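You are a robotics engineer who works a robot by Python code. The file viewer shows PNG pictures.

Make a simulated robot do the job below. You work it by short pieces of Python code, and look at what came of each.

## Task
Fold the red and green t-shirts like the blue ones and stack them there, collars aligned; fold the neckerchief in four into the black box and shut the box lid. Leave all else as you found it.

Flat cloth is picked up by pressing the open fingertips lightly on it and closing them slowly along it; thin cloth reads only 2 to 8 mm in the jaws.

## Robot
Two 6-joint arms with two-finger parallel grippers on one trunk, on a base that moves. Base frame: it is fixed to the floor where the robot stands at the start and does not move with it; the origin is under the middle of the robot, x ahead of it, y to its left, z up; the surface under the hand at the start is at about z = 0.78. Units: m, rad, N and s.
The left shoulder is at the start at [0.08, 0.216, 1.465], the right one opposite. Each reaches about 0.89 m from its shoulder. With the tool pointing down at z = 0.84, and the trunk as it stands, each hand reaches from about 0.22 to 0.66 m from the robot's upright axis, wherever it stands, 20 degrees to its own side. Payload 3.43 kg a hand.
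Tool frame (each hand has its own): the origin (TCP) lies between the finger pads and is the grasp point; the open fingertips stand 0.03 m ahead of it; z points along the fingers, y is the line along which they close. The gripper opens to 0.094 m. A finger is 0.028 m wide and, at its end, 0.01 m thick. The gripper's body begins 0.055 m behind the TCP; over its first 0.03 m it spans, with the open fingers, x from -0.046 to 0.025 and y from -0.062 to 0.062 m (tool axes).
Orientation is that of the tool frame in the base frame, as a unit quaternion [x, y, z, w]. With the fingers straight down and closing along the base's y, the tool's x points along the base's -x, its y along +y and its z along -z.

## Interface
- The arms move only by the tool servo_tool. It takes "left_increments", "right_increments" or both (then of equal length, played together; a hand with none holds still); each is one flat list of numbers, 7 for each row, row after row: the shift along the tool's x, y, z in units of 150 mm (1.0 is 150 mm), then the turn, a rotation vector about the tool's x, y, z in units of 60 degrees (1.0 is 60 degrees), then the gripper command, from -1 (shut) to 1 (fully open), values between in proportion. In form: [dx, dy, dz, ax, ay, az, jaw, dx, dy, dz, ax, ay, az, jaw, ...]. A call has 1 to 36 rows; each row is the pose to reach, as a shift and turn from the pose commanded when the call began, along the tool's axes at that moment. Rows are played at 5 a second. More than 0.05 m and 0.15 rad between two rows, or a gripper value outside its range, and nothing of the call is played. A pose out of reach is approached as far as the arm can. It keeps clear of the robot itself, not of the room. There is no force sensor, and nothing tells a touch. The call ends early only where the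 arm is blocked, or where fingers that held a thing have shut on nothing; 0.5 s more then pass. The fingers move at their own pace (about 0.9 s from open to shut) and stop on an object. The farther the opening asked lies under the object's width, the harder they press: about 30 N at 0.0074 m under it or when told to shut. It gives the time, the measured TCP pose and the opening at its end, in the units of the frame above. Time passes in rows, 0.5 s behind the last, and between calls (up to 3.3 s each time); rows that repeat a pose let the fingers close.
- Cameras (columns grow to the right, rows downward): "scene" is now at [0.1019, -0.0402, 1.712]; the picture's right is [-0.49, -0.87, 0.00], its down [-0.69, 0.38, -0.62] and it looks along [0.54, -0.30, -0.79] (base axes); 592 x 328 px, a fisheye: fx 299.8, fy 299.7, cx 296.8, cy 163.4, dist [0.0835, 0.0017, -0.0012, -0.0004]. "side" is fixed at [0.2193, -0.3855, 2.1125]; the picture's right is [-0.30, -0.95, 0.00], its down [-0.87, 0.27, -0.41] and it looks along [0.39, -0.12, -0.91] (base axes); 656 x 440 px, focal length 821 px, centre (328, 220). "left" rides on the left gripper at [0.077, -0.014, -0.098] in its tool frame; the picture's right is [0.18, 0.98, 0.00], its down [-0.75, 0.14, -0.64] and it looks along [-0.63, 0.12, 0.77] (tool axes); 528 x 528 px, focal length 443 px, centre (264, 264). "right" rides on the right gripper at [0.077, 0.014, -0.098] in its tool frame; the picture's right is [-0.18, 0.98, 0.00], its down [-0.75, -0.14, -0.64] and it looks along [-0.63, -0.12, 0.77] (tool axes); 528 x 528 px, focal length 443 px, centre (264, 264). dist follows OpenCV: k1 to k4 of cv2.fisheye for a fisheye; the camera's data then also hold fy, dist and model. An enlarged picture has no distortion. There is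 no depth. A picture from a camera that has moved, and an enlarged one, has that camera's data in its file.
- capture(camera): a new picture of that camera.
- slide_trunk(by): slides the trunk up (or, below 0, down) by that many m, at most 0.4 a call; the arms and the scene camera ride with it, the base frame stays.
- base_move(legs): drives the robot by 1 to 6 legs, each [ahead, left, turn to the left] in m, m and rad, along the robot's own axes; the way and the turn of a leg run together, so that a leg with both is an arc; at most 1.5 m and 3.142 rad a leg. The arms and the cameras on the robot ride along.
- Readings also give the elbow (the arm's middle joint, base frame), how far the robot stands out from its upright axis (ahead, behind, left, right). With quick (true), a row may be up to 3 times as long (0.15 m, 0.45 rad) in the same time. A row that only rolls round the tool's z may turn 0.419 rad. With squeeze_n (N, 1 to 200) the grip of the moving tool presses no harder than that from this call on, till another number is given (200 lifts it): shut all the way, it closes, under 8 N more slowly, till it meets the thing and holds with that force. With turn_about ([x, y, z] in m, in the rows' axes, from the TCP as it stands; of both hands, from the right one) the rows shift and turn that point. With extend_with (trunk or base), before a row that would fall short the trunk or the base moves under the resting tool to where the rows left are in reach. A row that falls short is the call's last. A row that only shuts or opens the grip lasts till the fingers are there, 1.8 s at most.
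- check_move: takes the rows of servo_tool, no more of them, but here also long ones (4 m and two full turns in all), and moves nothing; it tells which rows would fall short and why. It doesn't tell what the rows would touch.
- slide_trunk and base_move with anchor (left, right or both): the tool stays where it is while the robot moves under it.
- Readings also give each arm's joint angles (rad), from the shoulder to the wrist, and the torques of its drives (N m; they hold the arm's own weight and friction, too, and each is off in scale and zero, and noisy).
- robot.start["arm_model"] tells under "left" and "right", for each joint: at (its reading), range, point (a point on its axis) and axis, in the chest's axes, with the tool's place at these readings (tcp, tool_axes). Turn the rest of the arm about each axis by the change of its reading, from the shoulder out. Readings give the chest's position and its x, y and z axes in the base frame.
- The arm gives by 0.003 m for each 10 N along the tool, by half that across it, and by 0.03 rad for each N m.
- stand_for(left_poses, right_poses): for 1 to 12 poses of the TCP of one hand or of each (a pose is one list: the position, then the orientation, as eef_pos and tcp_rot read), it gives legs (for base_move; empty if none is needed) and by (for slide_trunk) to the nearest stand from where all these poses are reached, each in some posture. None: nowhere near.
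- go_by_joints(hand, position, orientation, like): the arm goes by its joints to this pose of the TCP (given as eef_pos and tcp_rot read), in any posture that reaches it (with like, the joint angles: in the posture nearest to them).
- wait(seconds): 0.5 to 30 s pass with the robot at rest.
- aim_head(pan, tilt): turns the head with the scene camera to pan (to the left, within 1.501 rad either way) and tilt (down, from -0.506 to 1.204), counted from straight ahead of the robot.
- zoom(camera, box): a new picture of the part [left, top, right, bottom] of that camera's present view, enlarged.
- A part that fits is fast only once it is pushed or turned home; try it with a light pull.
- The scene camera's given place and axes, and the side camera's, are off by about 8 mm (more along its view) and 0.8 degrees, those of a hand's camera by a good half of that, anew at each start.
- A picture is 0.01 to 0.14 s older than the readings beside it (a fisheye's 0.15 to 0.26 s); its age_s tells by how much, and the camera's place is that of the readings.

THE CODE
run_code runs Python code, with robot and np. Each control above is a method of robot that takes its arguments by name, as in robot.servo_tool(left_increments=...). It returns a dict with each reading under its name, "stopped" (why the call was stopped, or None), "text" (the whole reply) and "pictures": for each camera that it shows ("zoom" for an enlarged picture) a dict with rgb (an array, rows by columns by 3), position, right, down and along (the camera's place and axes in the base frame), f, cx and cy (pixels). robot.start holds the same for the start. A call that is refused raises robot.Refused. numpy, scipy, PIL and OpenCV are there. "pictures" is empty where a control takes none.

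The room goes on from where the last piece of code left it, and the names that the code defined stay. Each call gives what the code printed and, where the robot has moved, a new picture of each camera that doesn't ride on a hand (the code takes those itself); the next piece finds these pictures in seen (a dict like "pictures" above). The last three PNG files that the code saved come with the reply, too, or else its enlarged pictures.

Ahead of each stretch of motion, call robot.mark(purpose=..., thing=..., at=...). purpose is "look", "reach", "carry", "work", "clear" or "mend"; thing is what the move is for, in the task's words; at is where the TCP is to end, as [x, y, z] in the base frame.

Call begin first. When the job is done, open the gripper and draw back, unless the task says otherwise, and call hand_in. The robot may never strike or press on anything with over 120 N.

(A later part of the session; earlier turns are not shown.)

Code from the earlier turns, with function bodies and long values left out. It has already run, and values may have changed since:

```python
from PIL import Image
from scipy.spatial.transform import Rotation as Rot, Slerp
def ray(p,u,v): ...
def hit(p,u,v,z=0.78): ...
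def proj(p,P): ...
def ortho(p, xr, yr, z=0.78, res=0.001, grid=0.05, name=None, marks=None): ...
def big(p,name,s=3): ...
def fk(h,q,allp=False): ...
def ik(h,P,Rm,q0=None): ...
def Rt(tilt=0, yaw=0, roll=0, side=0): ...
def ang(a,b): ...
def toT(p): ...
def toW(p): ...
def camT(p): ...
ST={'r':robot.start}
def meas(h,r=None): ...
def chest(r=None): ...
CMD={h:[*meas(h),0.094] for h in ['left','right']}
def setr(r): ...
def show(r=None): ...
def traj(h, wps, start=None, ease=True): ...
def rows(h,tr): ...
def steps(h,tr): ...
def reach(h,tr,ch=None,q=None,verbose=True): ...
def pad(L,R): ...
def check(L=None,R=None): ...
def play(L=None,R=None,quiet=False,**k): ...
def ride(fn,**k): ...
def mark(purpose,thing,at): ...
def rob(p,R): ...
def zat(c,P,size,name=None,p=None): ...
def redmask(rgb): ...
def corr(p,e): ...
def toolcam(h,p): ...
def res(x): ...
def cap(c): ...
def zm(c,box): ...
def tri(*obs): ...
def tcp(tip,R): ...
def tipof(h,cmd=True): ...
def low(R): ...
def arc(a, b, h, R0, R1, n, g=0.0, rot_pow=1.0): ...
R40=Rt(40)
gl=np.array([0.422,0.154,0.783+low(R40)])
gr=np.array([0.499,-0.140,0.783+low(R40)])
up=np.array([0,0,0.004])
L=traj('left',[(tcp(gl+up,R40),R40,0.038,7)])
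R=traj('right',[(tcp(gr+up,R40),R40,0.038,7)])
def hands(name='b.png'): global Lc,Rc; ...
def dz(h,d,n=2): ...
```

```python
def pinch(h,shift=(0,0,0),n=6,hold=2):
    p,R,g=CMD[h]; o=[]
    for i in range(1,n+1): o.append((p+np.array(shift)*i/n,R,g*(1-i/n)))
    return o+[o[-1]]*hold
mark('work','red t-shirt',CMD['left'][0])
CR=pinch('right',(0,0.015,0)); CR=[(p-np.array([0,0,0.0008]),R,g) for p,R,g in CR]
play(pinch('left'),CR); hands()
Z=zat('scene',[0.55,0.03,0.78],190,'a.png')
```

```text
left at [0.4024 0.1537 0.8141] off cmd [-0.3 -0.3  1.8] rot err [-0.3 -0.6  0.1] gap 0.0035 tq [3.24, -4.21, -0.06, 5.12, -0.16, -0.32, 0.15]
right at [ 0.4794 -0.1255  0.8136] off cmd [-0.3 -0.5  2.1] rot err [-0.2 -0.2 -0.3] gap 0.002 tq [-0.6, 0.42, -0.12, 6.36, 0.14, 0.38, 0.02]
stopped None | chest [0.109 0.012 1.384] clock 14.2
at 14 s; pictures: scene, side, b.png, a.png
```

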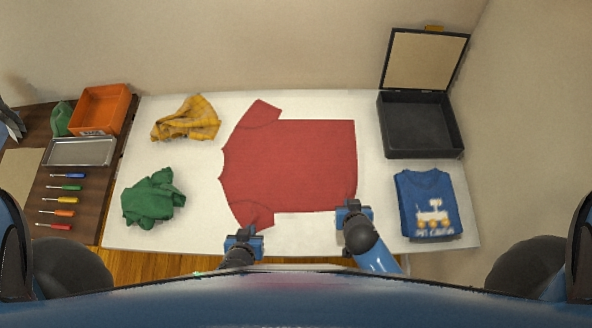

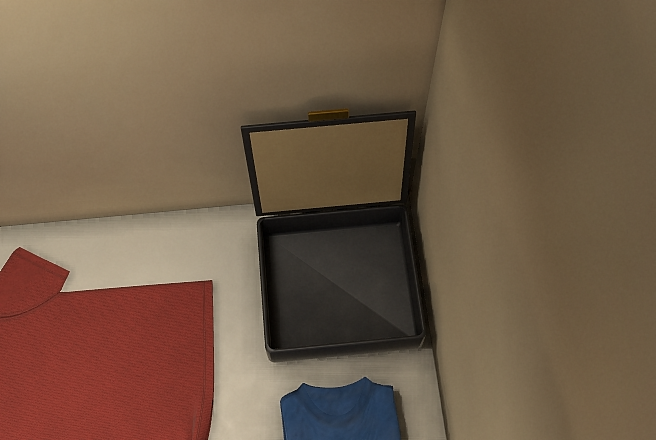

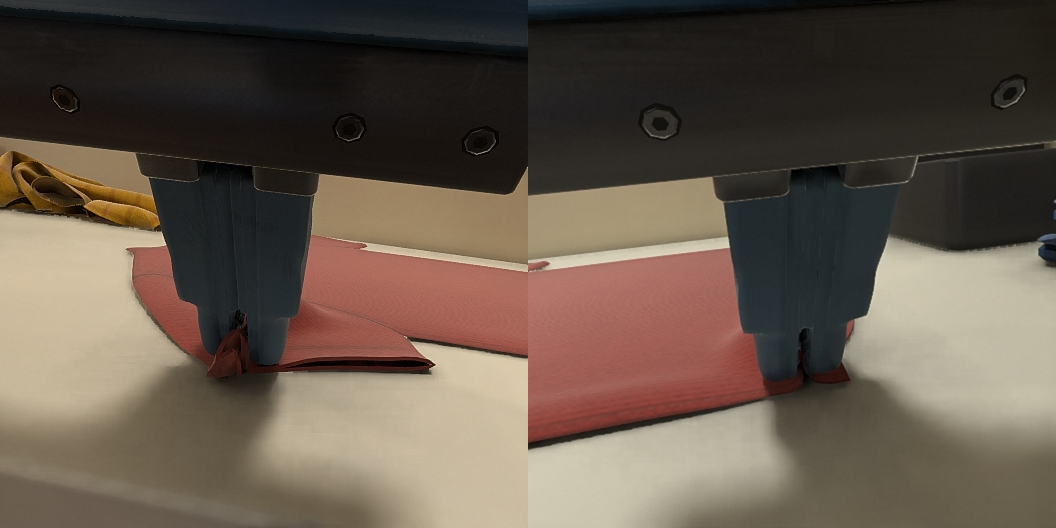

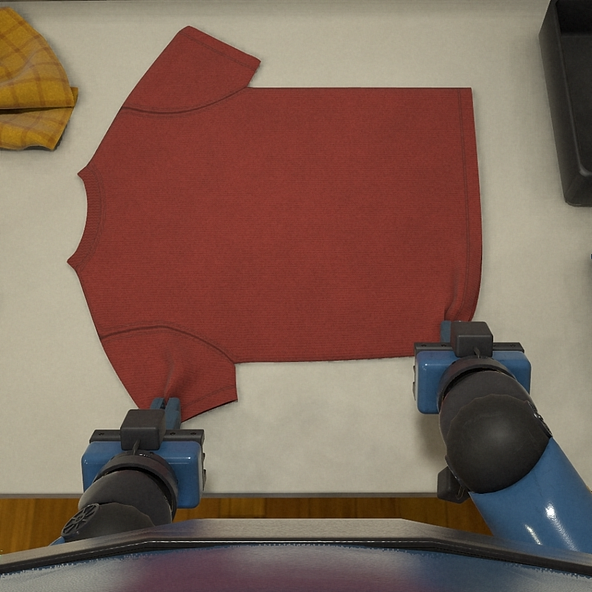

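```python
for n,uv in dict(hemfar=(471,88),armfar=(249,87),colfar=(77,174),colnear=(67,262),armnear=(233,362),edge=(410,357),tipfar=(189,26)).items(): print(n,hit(Z,*uv,0.783).round(4))
```

```text
hemfar [ 0.8037 -0.1707  0.783 ]
armfar [0.8059 0.0887 0.783 ]
colfar [0.6886 0.2764 0.783 ]
colnear [0.5813 0.2738 0.783 ]
armnear [0.4722 0.0937 0.783 ]
edge [ 0.4776 -0.0828  0.783 ]
tipfar [0.8968 0.1649 0.783 ]
at 14 s; pictures: none, as the robot has not moved
```

```python
a=tipof('left')+[0,0,0.002]; b=tipof('right')+[0,0,0.002]
L=arc(a,[0.673,0.154,0.800],0.085,R40,Rt(-15),18,rot_pow=1.1)
R=arc(b,[0.599,-0.127,0.800],0.035,R40,Rt(-23),18,rot_pow=1.1)
reach('left',L);reach('right',R)
mark('work','red t-shirt',L[-1][0])
play(L,R); hands()
Z=zat('scene',[0.6,0.03,0.78],190,'a.png')
```

```text
left rows 18 steps (np.float64(0.029), np.float64(0.069)) unreached [] q end [-0.14  0.63  0.    0.78  0.03 -1.67  0.13] max dq 0.16
right rows 18 steps (np.float64(0.013), np.float64(0.079)) unreached [] q end [-0.15  0.46  0.    1.04  0.06 -1.89  0.16] max dq 0.11
left at [0.6801 0.1536 0.8298] off cmd [-0.7 -0.4  0.8] rot err [-0.1 -0.3  0.1] gap 0.003 tq [2.28, 18.64, 0.18, 6.7, 0.03, -0.48, 0.27]
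right at [ 0.6101 -0.1279  0.8284] off cmd [-0.7 -0.9  0.8] rot err [ 0.  -0.1 -0.2] gap 0.0018 tq [-0.52, 14.87, -0.05, 7.25, 0.09, -0.48, 0.02]
stopped None | chest [0.109 0.012 1.384] clock 18.4
at 19 s; pictures: scene, side, b.png, a.png
```

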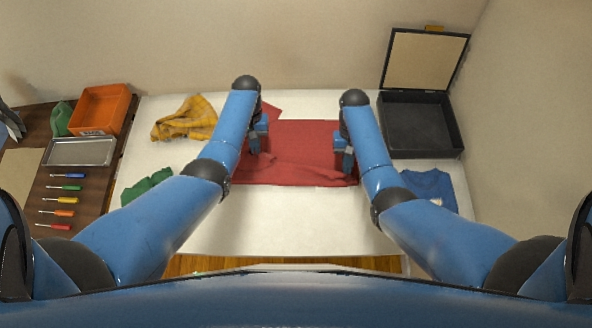

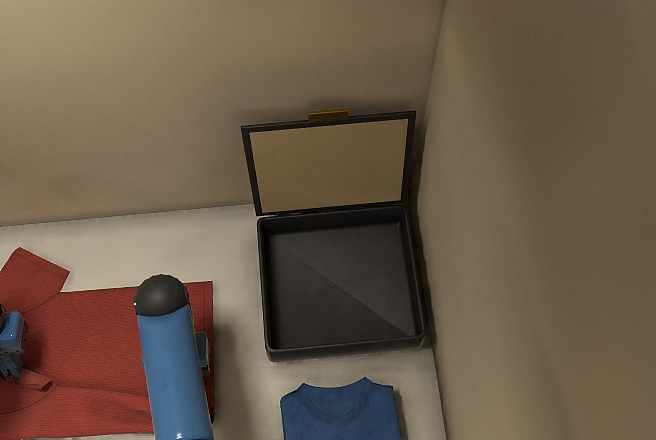

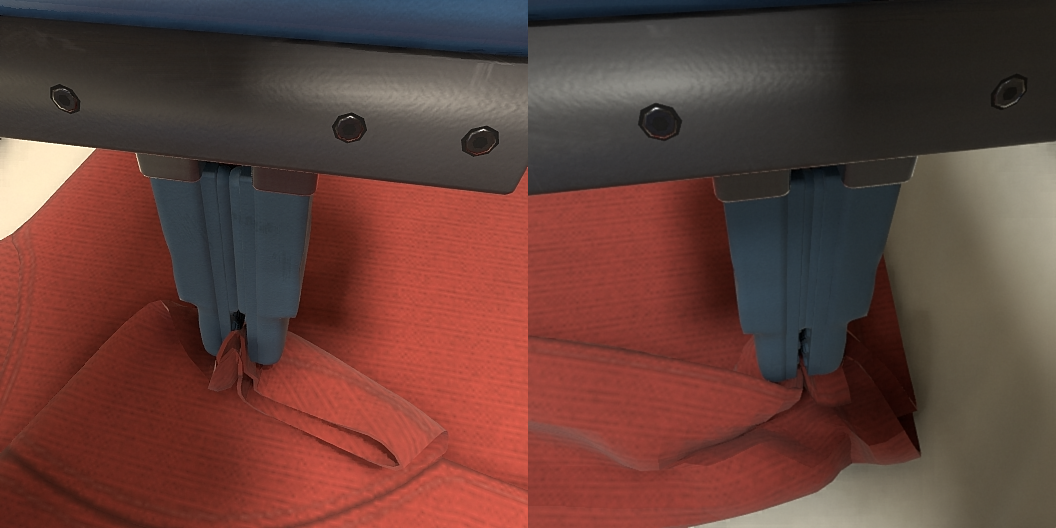

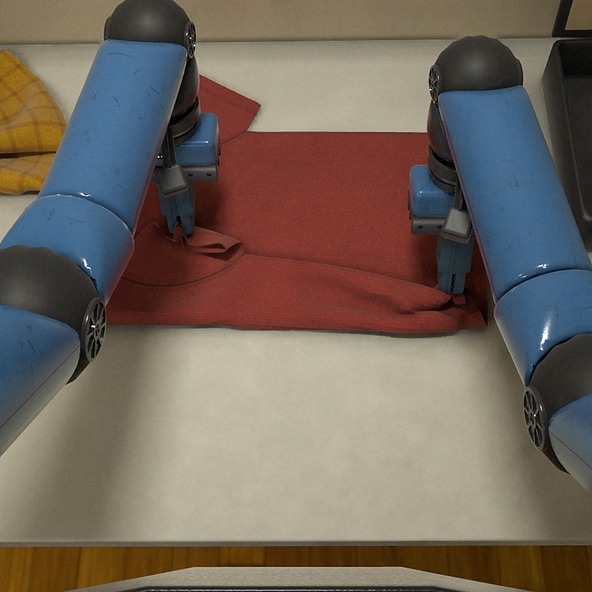

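```python
ortho(Z,(0.45,0.92),(-0.25,0.32),z=0.786,res=0.0005,name='a.png')
Z2=zat('scene',[0.58,-0.1,0.78],60,'c.png')
```

```text
at 20 s; pictures: a.png, c.png
```

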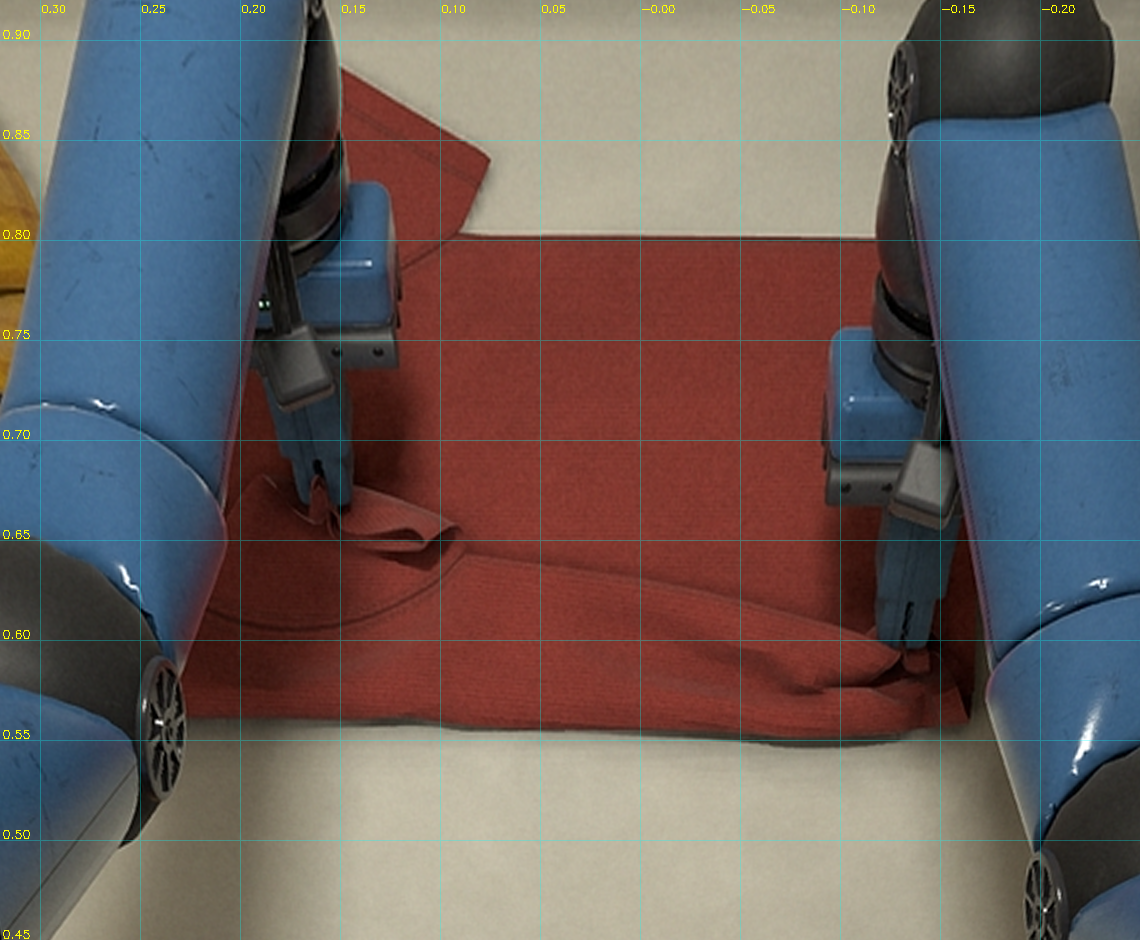

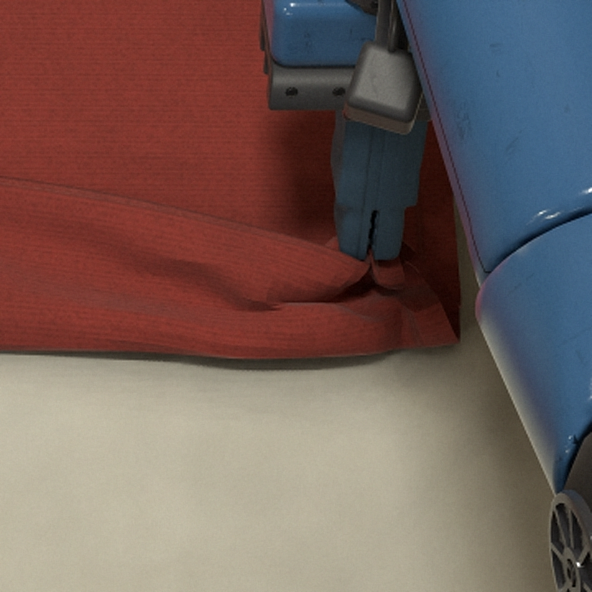

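```python
def tp(h,wps,**k):
    # like traj, but waypoints name the fingertip centre
    p0,R0,g0=CMD[h]; W=[]; Rl=R0
    tr=traj(h,wps,start=(p0+0.03*R0[:,2],R0,g0),**k)
    return [(tcp(p,R),R,g) for p,R,g in tr]
L=tp('left',[([0.675,0.154,0.801],None,0.03,3),([0.69,0.154,0.812],None,0.042,3),([0.76,0.16,0.90],Rt(25),0.038,8)])
R=tp('right',[([0.603,-0.133,0.801],None,0.03,3),([0.618,-0.137,0.812],None,0.042,3),([0.72,-0.14,0.90],Rt(12),0.038,8)])
reach('left',L);reach('right',R)
mark('clear','red t-shirt',L[-1][0])
play(L,R); hands()
Z=zat('scene',[0.65,0.03,0.78],190,'a.png')
```

```text
left rows 14 steps (np.float64(0.017), np.float64(0.128)) unreached [] q end [-0.14  0.36  0.    1.5  -0.06 -1.43  0.14] max dq 0.17
right rows 14 steps (np.float64(0.021), np.float64(0.112)) unreached [] q end [-0.13  0.39  0.    1.5  -0.03 -1.69  0.13] max dq 0.1
left at [0.747  0.1596 0.9281] off cmd [-0.4 -0.4  0.9] rot err [ 0.1 -0.1 -0.3] gap 0.039 tq [2.89, 16.36, -0.02, 7.14, 0.0, 0.21, 0.21]
right at [ 0.7132 -0.1409  0.9296] off cmd [-0.6 -0.9  0.3] rot err [-0.   0.1 -0.1] gap 0.039 tq [-0.62, 15.07, -0.05, 7.94, 0.02, 0.31, 0.03]
stopped None | chest [0.11  0.012 1.384] clock 23.5
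at 24 s; pictures: scene, side, b.png, a.png
```

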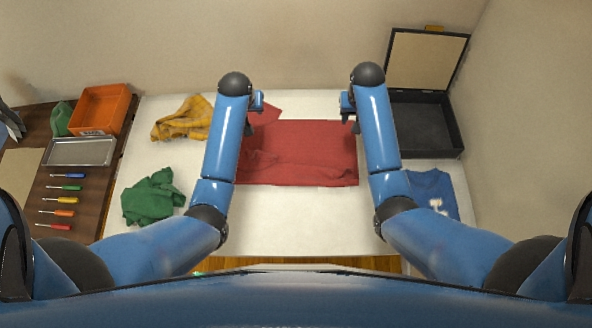

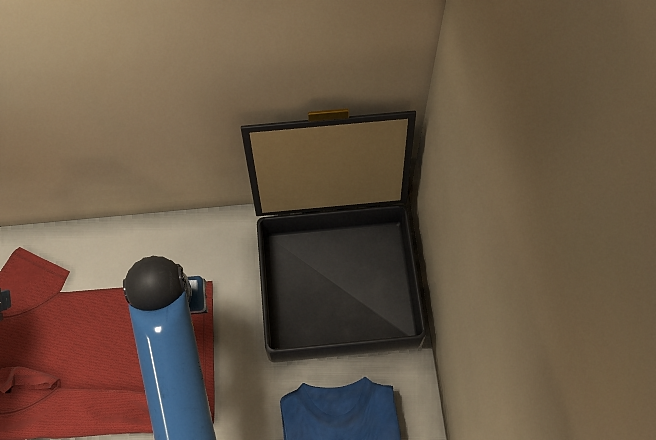

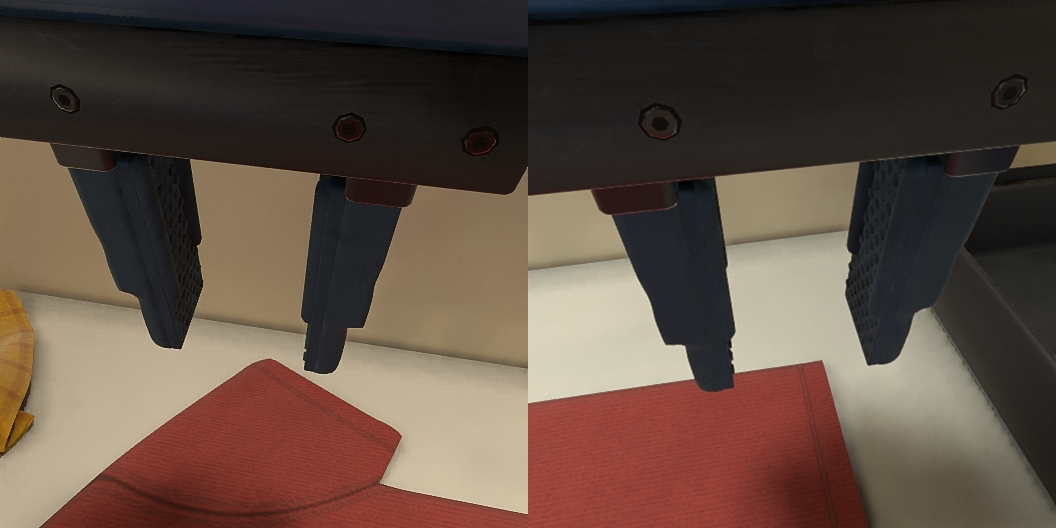

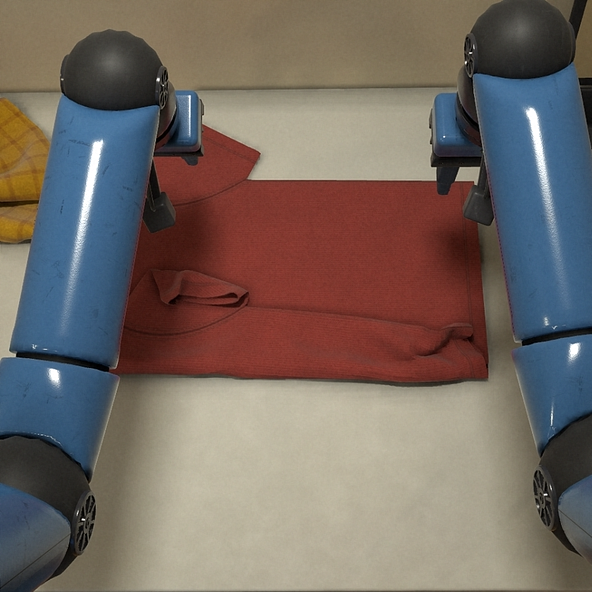

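```python
Za=zat('scene',[0.65,0.13,0.79],50,'a.png'); Zb=zat('scene',[0.6,-0.12,0.79],50,'b.png')
Zc=zm('side',[0,340,100,440]); Image.fromarray(Zc['rgb']).save('c.png')
def unrot(u,v): return 528-u,528-v
print('tip',hit(Lc,*unrot(270,359),0.783).round(4),'cufflow',hit(Lc,*unrot(402,436),0.783).round(4),'armpit',hit(Lc,*unrot(380,484),0.783).round(4),'top',hit(Lc,*unrot(200,407),0.783).round(4),hit(Lc,*unrot(103,476),0.783).round(4))
print('hem',hit(Rc,*unrot(822-528,361),0.783).round(4))
```

```text
tip [0.8995 0.1635 0.783 ] cufflow [0.8453 0.0737 0.783 ] armpit [0.8074 0.0898 0.783 ] top [0.8395 0.1993 0.783 ] [0.7799 0.2334 0.783 ]
hem [ 0.8028 -0.1714  0.783 ]
at 24 s; pictures: a.png, b.png, c.png
```

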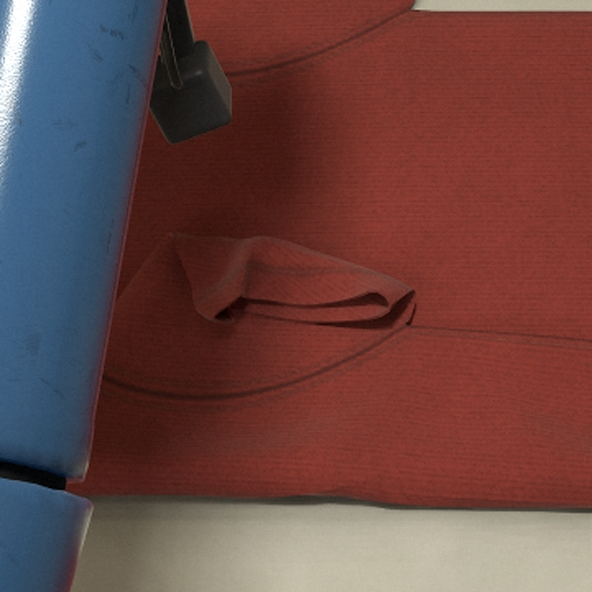

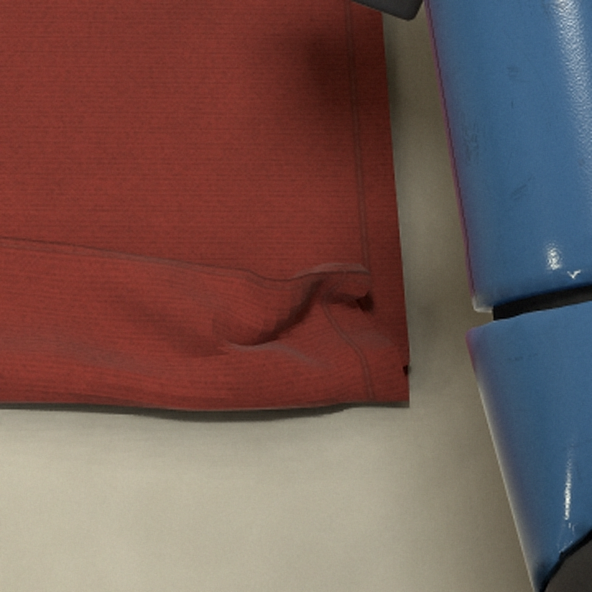

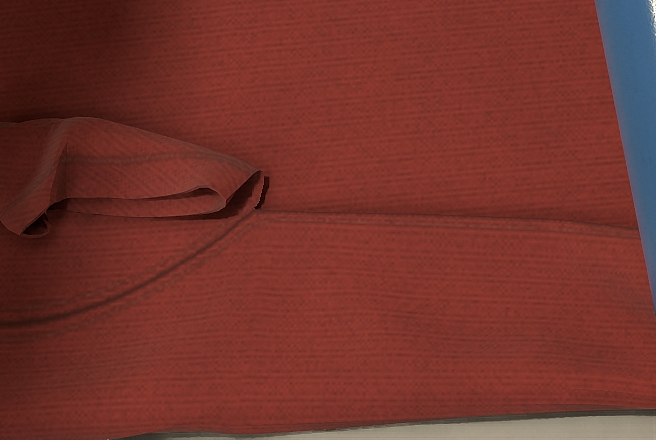

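```python
R0_=Rt(0)
L=tp('left',[([0.635,0.148,0.83],Rt(3),0.025,6),([0.622,0.146,0.792],R0_,0.022,3),([0.735,0.146,0.790],Rt(5),0.022,8),([0.79,0.15,0.87],Rt(18),0.036,5)])
R=tp('right',[([0.585,-0.135,0.83],R0_,0.02,6),([0.573,-0.135,0.795],R0_,0.016,3),([0.655,-0.138,0.790],R0_,0.016,8),([0.72,-0.14,0.87],Rt(8),0.036,5)])
reach('left',L);reach('right',R)
mark('work','red t-shirt',L[-6][0])
play(L,R); hands()
Z=zat('scene',[0.65,0.03,0.78],170,'a.png')
```

```text
left rows 22 steps (np.float64(0.03), np.float64(0.089)) unreached [] q end [-0.15  0.53  0.    1.17 -0.05 -1.39  0.15] max dq 0.09
right rows 22 steps (np.float64(0.034), np.float64(0.05)) unreached [] q end [-0.13  0.43  0.    1.36 -0.02 -1.65  0.12] max dq 0.06
left at [0.7801 0.1495 0.8995] off cmd [-0.6 -0.5  1. ] rot err [-0.  -0.2 -0.3] gap 0.036 tq [2.39, 19.42, -0.14, 7.13, 0.0, 0.17, 0.22]
right at [ 0.7159 -0.141   0.9004] off cmd [ 0.  -1.   0.7] rot err [ 0.1  0.1 -0. ] gap 0.036 tq [-0.58, 15.24, -0.13, 7.84, 0.04, 0.22, 0.04]
stopped None | chest [0.11  0.012 1.384] clock 28.3
at 28 s; pictures: scene, side, b.png, a.png
```

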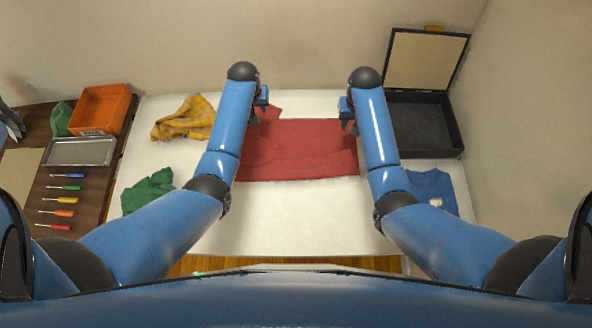

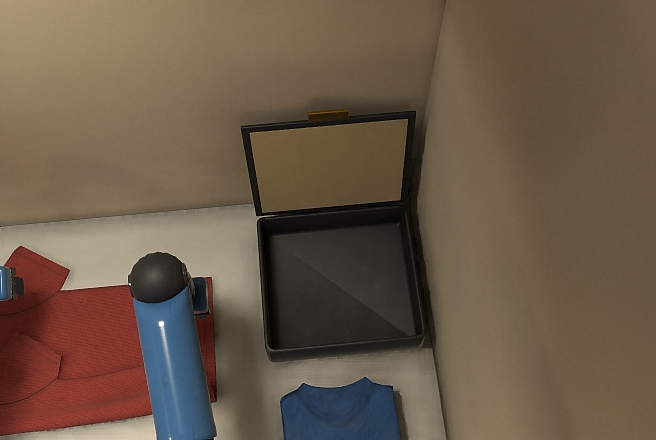

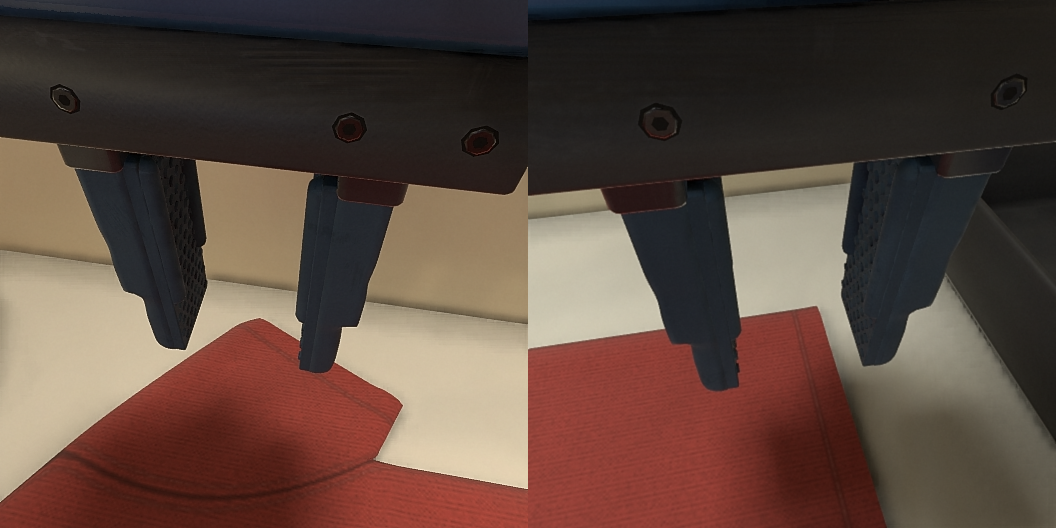

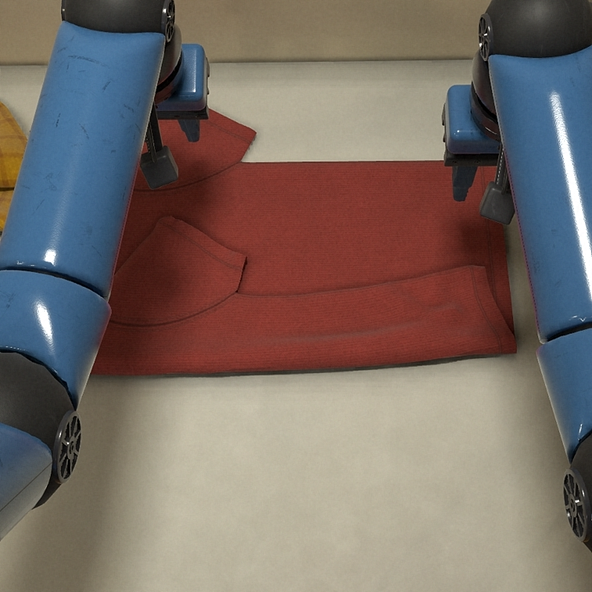

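```python
ortho(Z,(0.5,0.92),(-0.25,0.32),z=0.785,res=0.0005,name='a.png')
print('tip',hit(Lc,*unrot(260,318),0.783).round(4),'cufflow',hit(Lc,*unrot(402,405),0.783).round(4),'armpit',hit(Lc,*unrot(376,459),0.783).round(4))
print('hem',hit(Rc,*unrot(817-528,307),0.783).round(4))
```

```text
tip [0.9029 0.1618 0.783 ] cufflow [0.8478 0.0736 0.783 ] armpit [0.8114 0.0892 0.783 ]
hem [ 0.8102 -0.1708  0.783 ]
at 28 s; pictures: a.png
```

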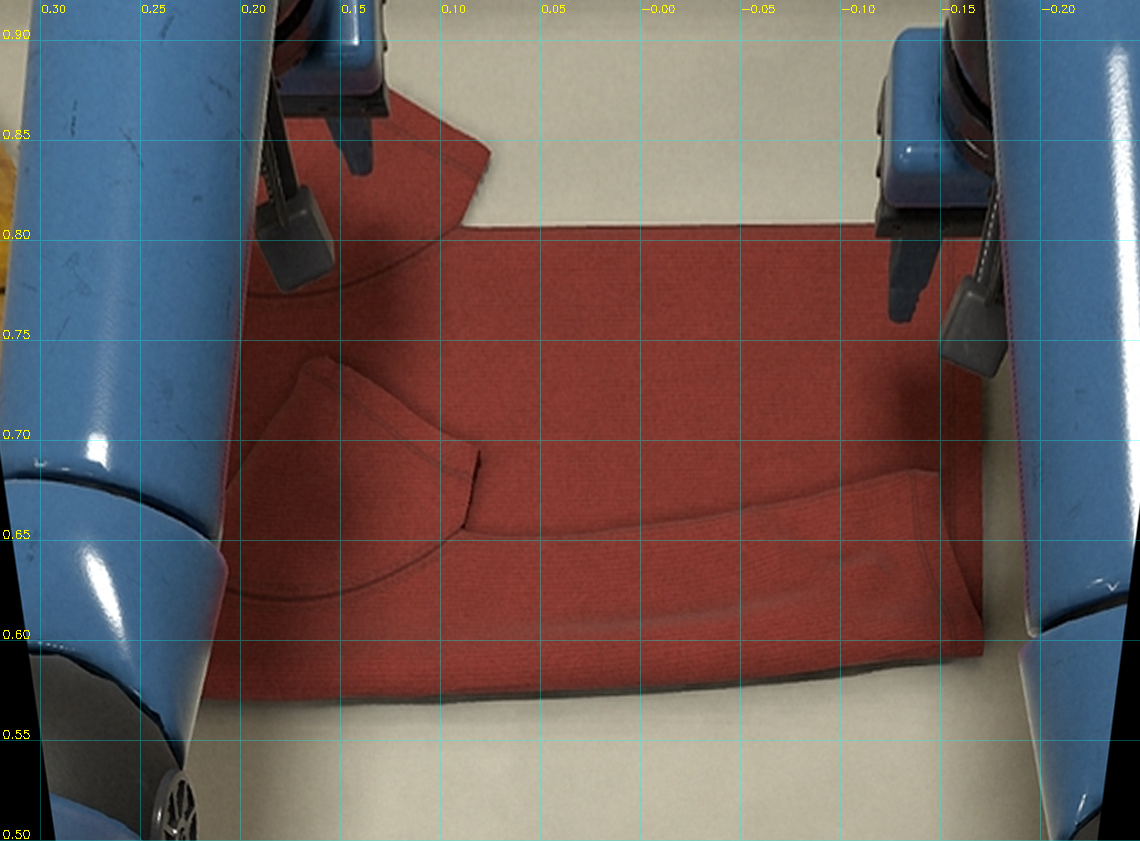

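```python
ZC=0.7808  # commanded height of the lowest finger corner for a light press on one shirt thickness
def corner_tip(c,R):
    # tip centre for which the lowest finger corner is at c
    s=-np.sign(R[2,0]) if abs(R[2,0])>0.02 else 0
    return np.array(c,float)-s*0.013*R[:,0]
RL,RR_=Rt(24),Rt(10)
gl=corner_tip([0.874,0.148,ZC],RL); gr=corner_tip([0.797,-0.144,ZC],RR_)
L=tp('left',[(gl+[-0.005,0,0.02],RL,0.034,6),(gl,RL,0.034,3)]); R=tp('right',[(gr+[-0.005,0,0.02],RR_,0.033,6),(gr,RR_,0.033,3)])
for cz in [1.32,1.30,1.28]:
    ch=(np.array([0.11,0.012,cz]),np.eye(3)); print(cz); reach('left',L,ch);reach('right',R,ch)
```

```text
1.32
left rows 9 steps (np.float64(0.025), np.float64(0.025)) unreached [] q end [-0.13  0.98  0.    0.22 -0.08 -0.79  0.17] max dq 0.18
right rows 9 steps (np.float64(0.025), np.float64(0.008)) unreached [] q end [-0.1   0.73  0.    0.78 -0.02 -1.33  0.11] max dq 0.14
1.3
left rows 9 steps (np.float64(0.025), np.float64(0.025)) unreached [] q end [-0.13  0.87  0.    0.53 -0.06 -0.98  0.16] max dq 0.16
right rows 9 steps (np.float64(0.025), np.float64(0.008)) unreached [] q end [-0.1   0.71  0.    0.87 -0.02 -1.4   0.1 ] max dq 0.13
1.28
left rows 9 steps (np.float64(0.025), np.float64(0.025)) unreached [] q end [-0.13  0.83  0.    0.66 -0.06 -1.08  0.15] max dq 0.14
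right rows 9 steps (np.float64(0.025), np.float64(0.008)) unreached [] q end [-0.1   0.7   0.    0.94 -0.02 -1.47  0.1 ] max dq 0.13
at 28 s; pictures: none, as the robot has not moved
```

```python
mark('reach','red t-shirt',L[-1][0])
r=ride(robot.slide_trunk,by=-0.085,anchor='both'); show()
```

```text
left at [0.7808 0.1494 0.8999] off cmd [ 0.  -0.6  1.4] rot err [-0.  -0.2 -0.3] gap 0.036 tq [2.67, 18.81, -0.02, 7.06, 0.06, 0.22, 0.27]
right at [ 0.7159 -0.1411  0.9008] off cmd [ 0.1 -1.1  1.1] rot err [ 0.1  0.1 -0. ] gap 0.036 tq [-0.57, 15.92, -0.06, 7.12, 0.04, 0.23, 0.02]
stopped None | chest [0.11  0.012 1.3  ] clock 30.2
at 30 s; pictures: scene, side
```

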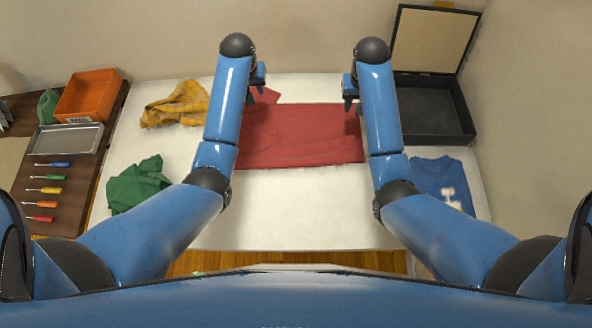

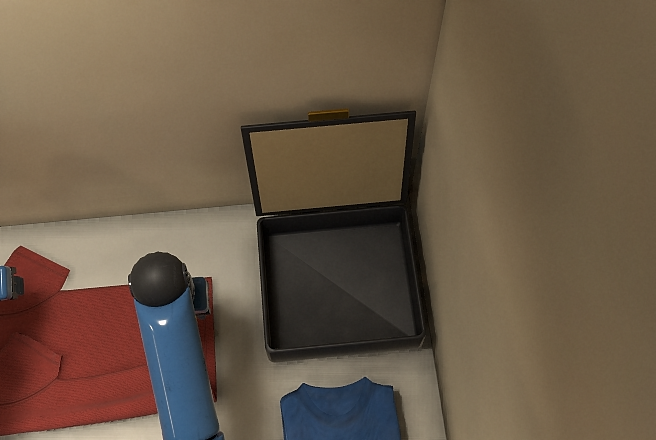

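```python
def sync(*hs):
    for h in hs or ('left','right'): CMD[h][0]=meas(h)[0]
sync()
ZC=0.7810
gl=corner_tip([0.874,0.148,ZC],RL); gr=corner_tip([0.797,-0.144,ZC],RR_)
L=tp('left',[(gl+[-0.005,0,0.02],RL,0.034,6),(gl,RL,0.034,3)]); R=tp('right',[(gr+[-0.005,0,0.02],RR_,0.033,6),(gr,RR_,0.033,3)])
play(L,R); hands()
```

```text
left at [0.8732 0.1481 0.8155] off cmd [-0.5  0.1  1.8] rot err [-0.2 -0.3 -0.3] gap 0.033 tq [2.76, 21.01, 0.38, 5.12, 0.08, -0.04, 0.19]
right at [ 0.8038 -0.144   0.8143] off cmd [-0.8 -0.   1.5] rot err [ 0.  -0.  -0.1] gap 0.033 tq [-0.68, 17.19, -0.2, 6.74, 0.03, 0.0, 0.04]
stopped None | chest [0.108 0.012 1.3  ] clock 32.3
at 32 s; pictures: scene, side, b.png
```

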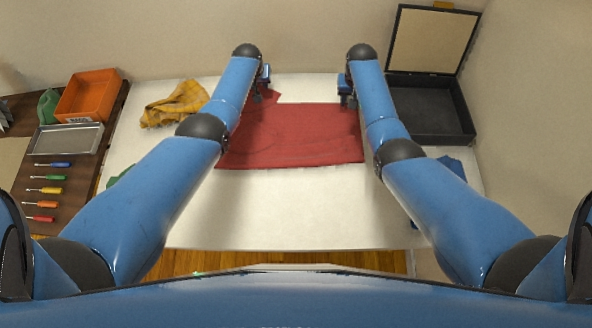

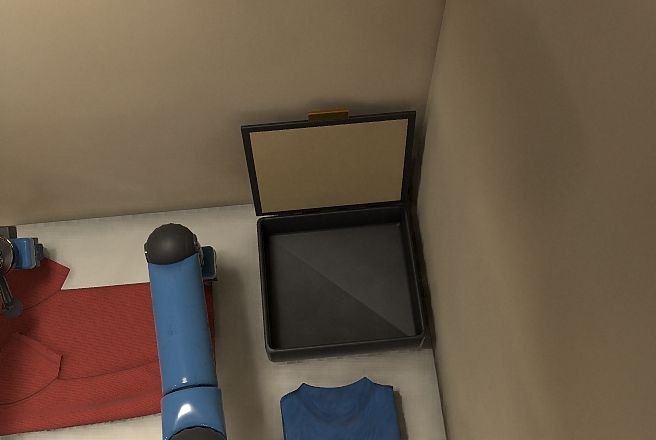

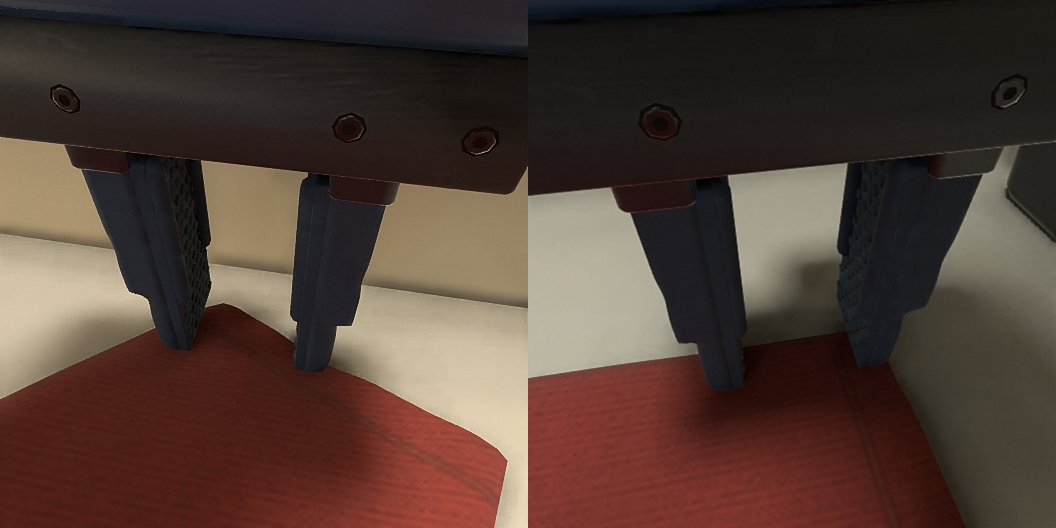

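```python
mark('work','red t-shirt',CMD['left'][0])
play(pinch('left',n=5),pinch('right',(0,0.008,0),n=5))
r=ST['r']
if r['left_finger_gap']>0.001 and r['right_finger_gap']>0.001:
    R45=Rt(45)
    a=tipof('left')+[0,0,0.002]; b=tipof('right')+[0,0,0.002]
    L=arc(a,corner_tip([0.634,0.148,0.800],R45),0.08,RL,R45,18)
    R=arc(b,corner_tip([0.703,-0.141,0.795],R45),0.033,RR_,R45,18)
    reach('left',L);reach('right',R)
    mark('work','red t-shirt',L[-1][0])
    play(L,R)
hands()
Z=zat('scene',[0.65,0.03,0.78],190,'a.png')
```

```text
left at [0.8736 0.1478 0.8155] off cmd [-0.  -0.2  1.8] rot err [-0.2 -0.4 -0.3] gap 0.0043 tq [2.53, 21.14, -0.06, 6.04, -0.03, 0.04, 0.27]
right at [ 0.8045 -0.1363  0.8143] off cmd [-0.1 -0.3  1.5] rot err [-0.1  0.1 -0.1] gap 0.0047 tq [-0.94, 17.51, -0.13, 6.33, 0.24, 0.0, 0.05]
stopped None | chest [0.109 0.012 1.3  ] clock 33.8
left rows 18 steps (np.float64(0.027), np.float64(0.025)) unreached [] q end [-0.27 -0.15  0.    1.96 -0.22 -1.05  0.3 ] max dq 0.15
right rows 18 steps (np.float64(0.012), np.float64(0.042)) unreached [] q end [-0.17  0.02  0.    1.76 -0.14 -1.01  0.2 ] max dq 0.09
left at [0.6212 0.148  0.8291] off cmd [-0.8 -0.  -1.3] rot err [ 0.  -0.1  0.1] gap 0.004 tq [3.19, 5.85, -0.02, 8.19, -0.18, 0.4, 0.22]
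right at [ 0.6902 -0.1402  0.8246] off cmd [-0.8  0.8 -0.8] rot err [ 0.1 -0.  -0.2] gap 0.0047 tq [-0.51, 9.47, -0.02, 8.55, -0.08, 0.69, 0.04]
stopped None | chest [0.109 0.012 1.3  ] clock 37.8
at 38 s; pictures: scene, side, b.png, a.png
```

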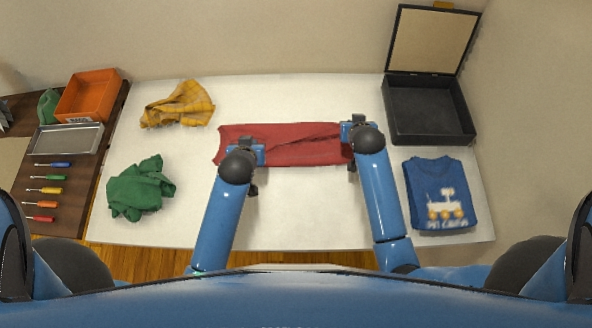

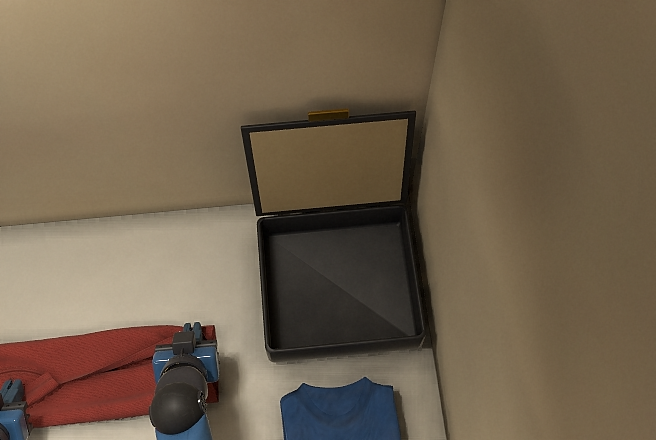

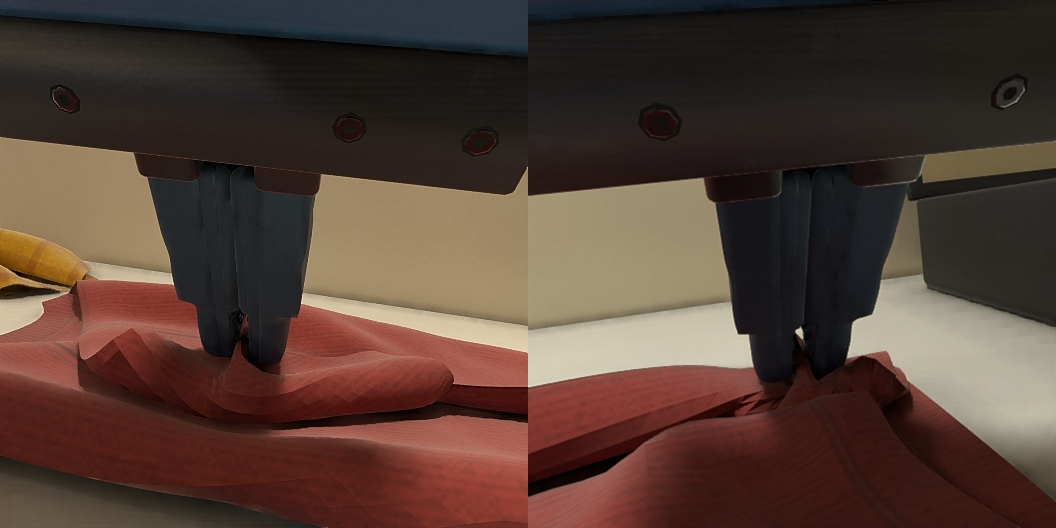

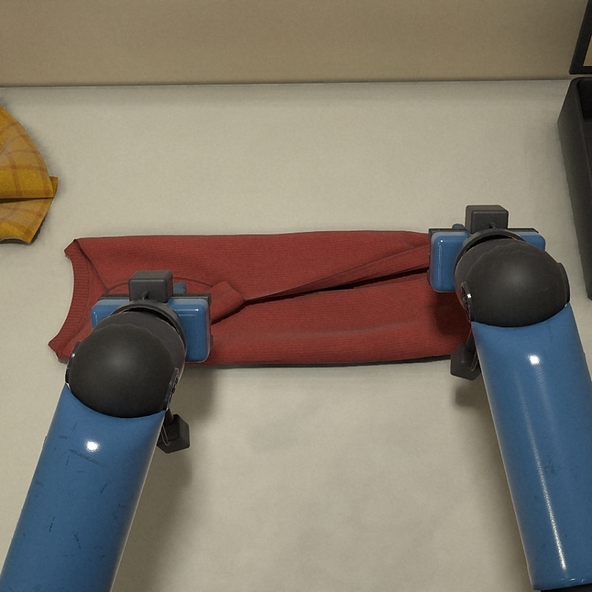

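```python
ortho(Z,(0.5,0.85),(-0.25,0.32),z=0.787,res=0.0005,name='a.png')
Zc=zm('side',[0,300,230,440]); ortho(Zc,(0.5,0.85),(-0.25,0.32),z=0.787,res=0.0005,name='b.png')
```

```text
at 38 s; pictures: a.png, b.png
```

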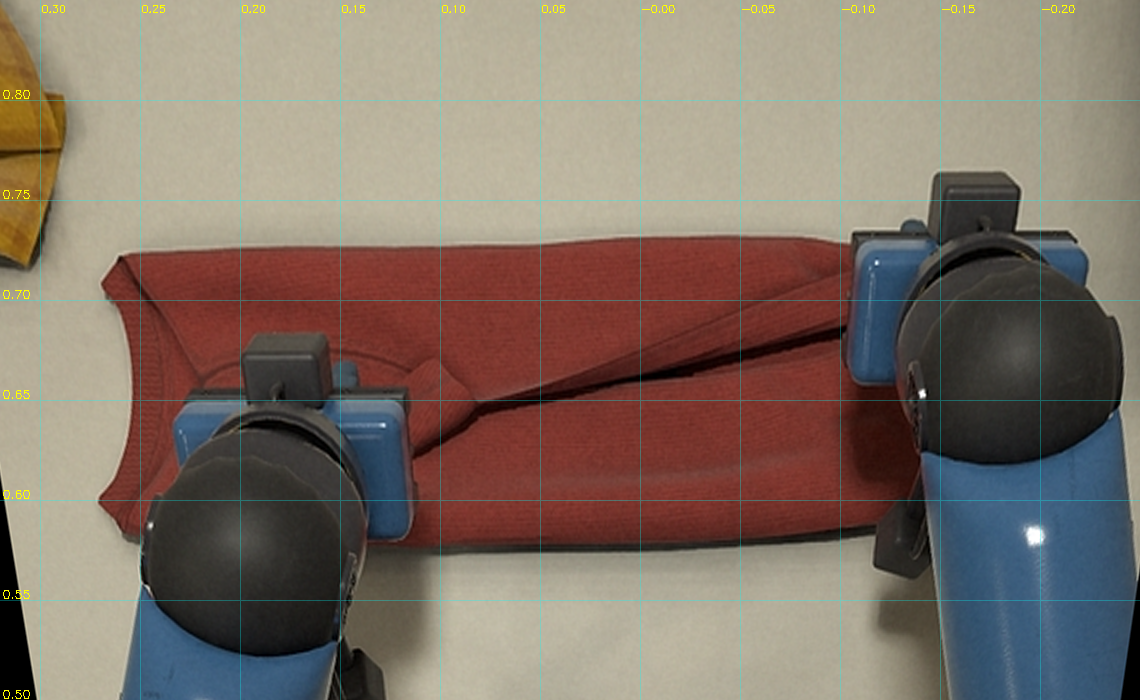

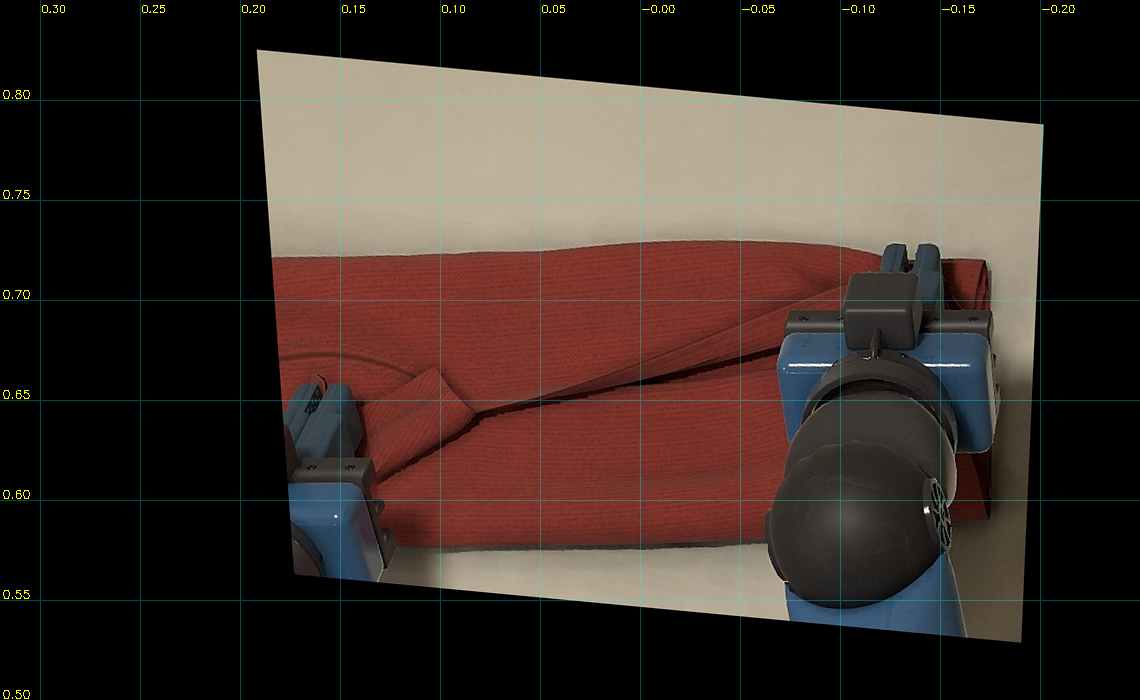

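```python
ct=lambda c:corner_tip(c,R45)
L=tp('left',[(ct([0.70,0.148,0.858]),None,0,5),(ct([0.79,0.148,0.868]),None,0,5),(ct([0.74,0.148,0.850]),None,0,4),(ct([0.690,0.148,0.802]),None,0,5)])
R=tp('right',[(ct([0.735,-0.141,0.815]),None,0,5),(ct([0.785,-0.141,0.815]),None,0,5),(ct([0.76,-0.141,0.814]),None,0,4),(ct([0.735,-0.141,0.799]),None,0,5)])
reach('left',L);reach('right',R)
mark('mend','red t-shirt',L[-1][0])
play(L,R); hands()
Z=zat('scene',[0.65,0.05,0.78],180)
ortho(Z,(0.5,0.85),(-0.25,0.32),z=0.787,res=0.0005,name='a.png')
Zc=zm('side',[0,300,230,440]); ortho(Zc,(0.5,0.85),(-0.25,0.32),z=0.787,res=0.0005,name='c.png')
```

```text
left rows 19 steps (np.float64(0.024), 0) unreached [] q end [-0.23 -0.    0.    1.81 -0.19 -1.05  0.26] max dq 0.08
right rows 19 steps (np.float64(0.013), 0) unreached [] q end [-0.16  0.11  0.    1.67 -0.13 -1.01  0.19] max dq 0.05
left at [0.6773 0.1479 0.8312] off cmd [-0.7 -0.1 -1.2] rot err [ 0.  -0.1  0.1] gap 0.004 tq [2.91, 9.97, 0.04, 7.59, -0.08, 0.4, 0.18]
right at [ 0.7227 -0.1412  0.8288] off cmd [-0.3 -0.2 -0.6] rot err [ 0.2 -0.  -0.3] gap 0.0047 tq [-1.05, 11.57, -0.04, 8.16, -0.25, 0.92, 0.04]
stopped None | chest [0.11  0.012 1.3  ] clock 42.2
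at 42 s; pictures: scene, side, b.png, a.png, c.png
```

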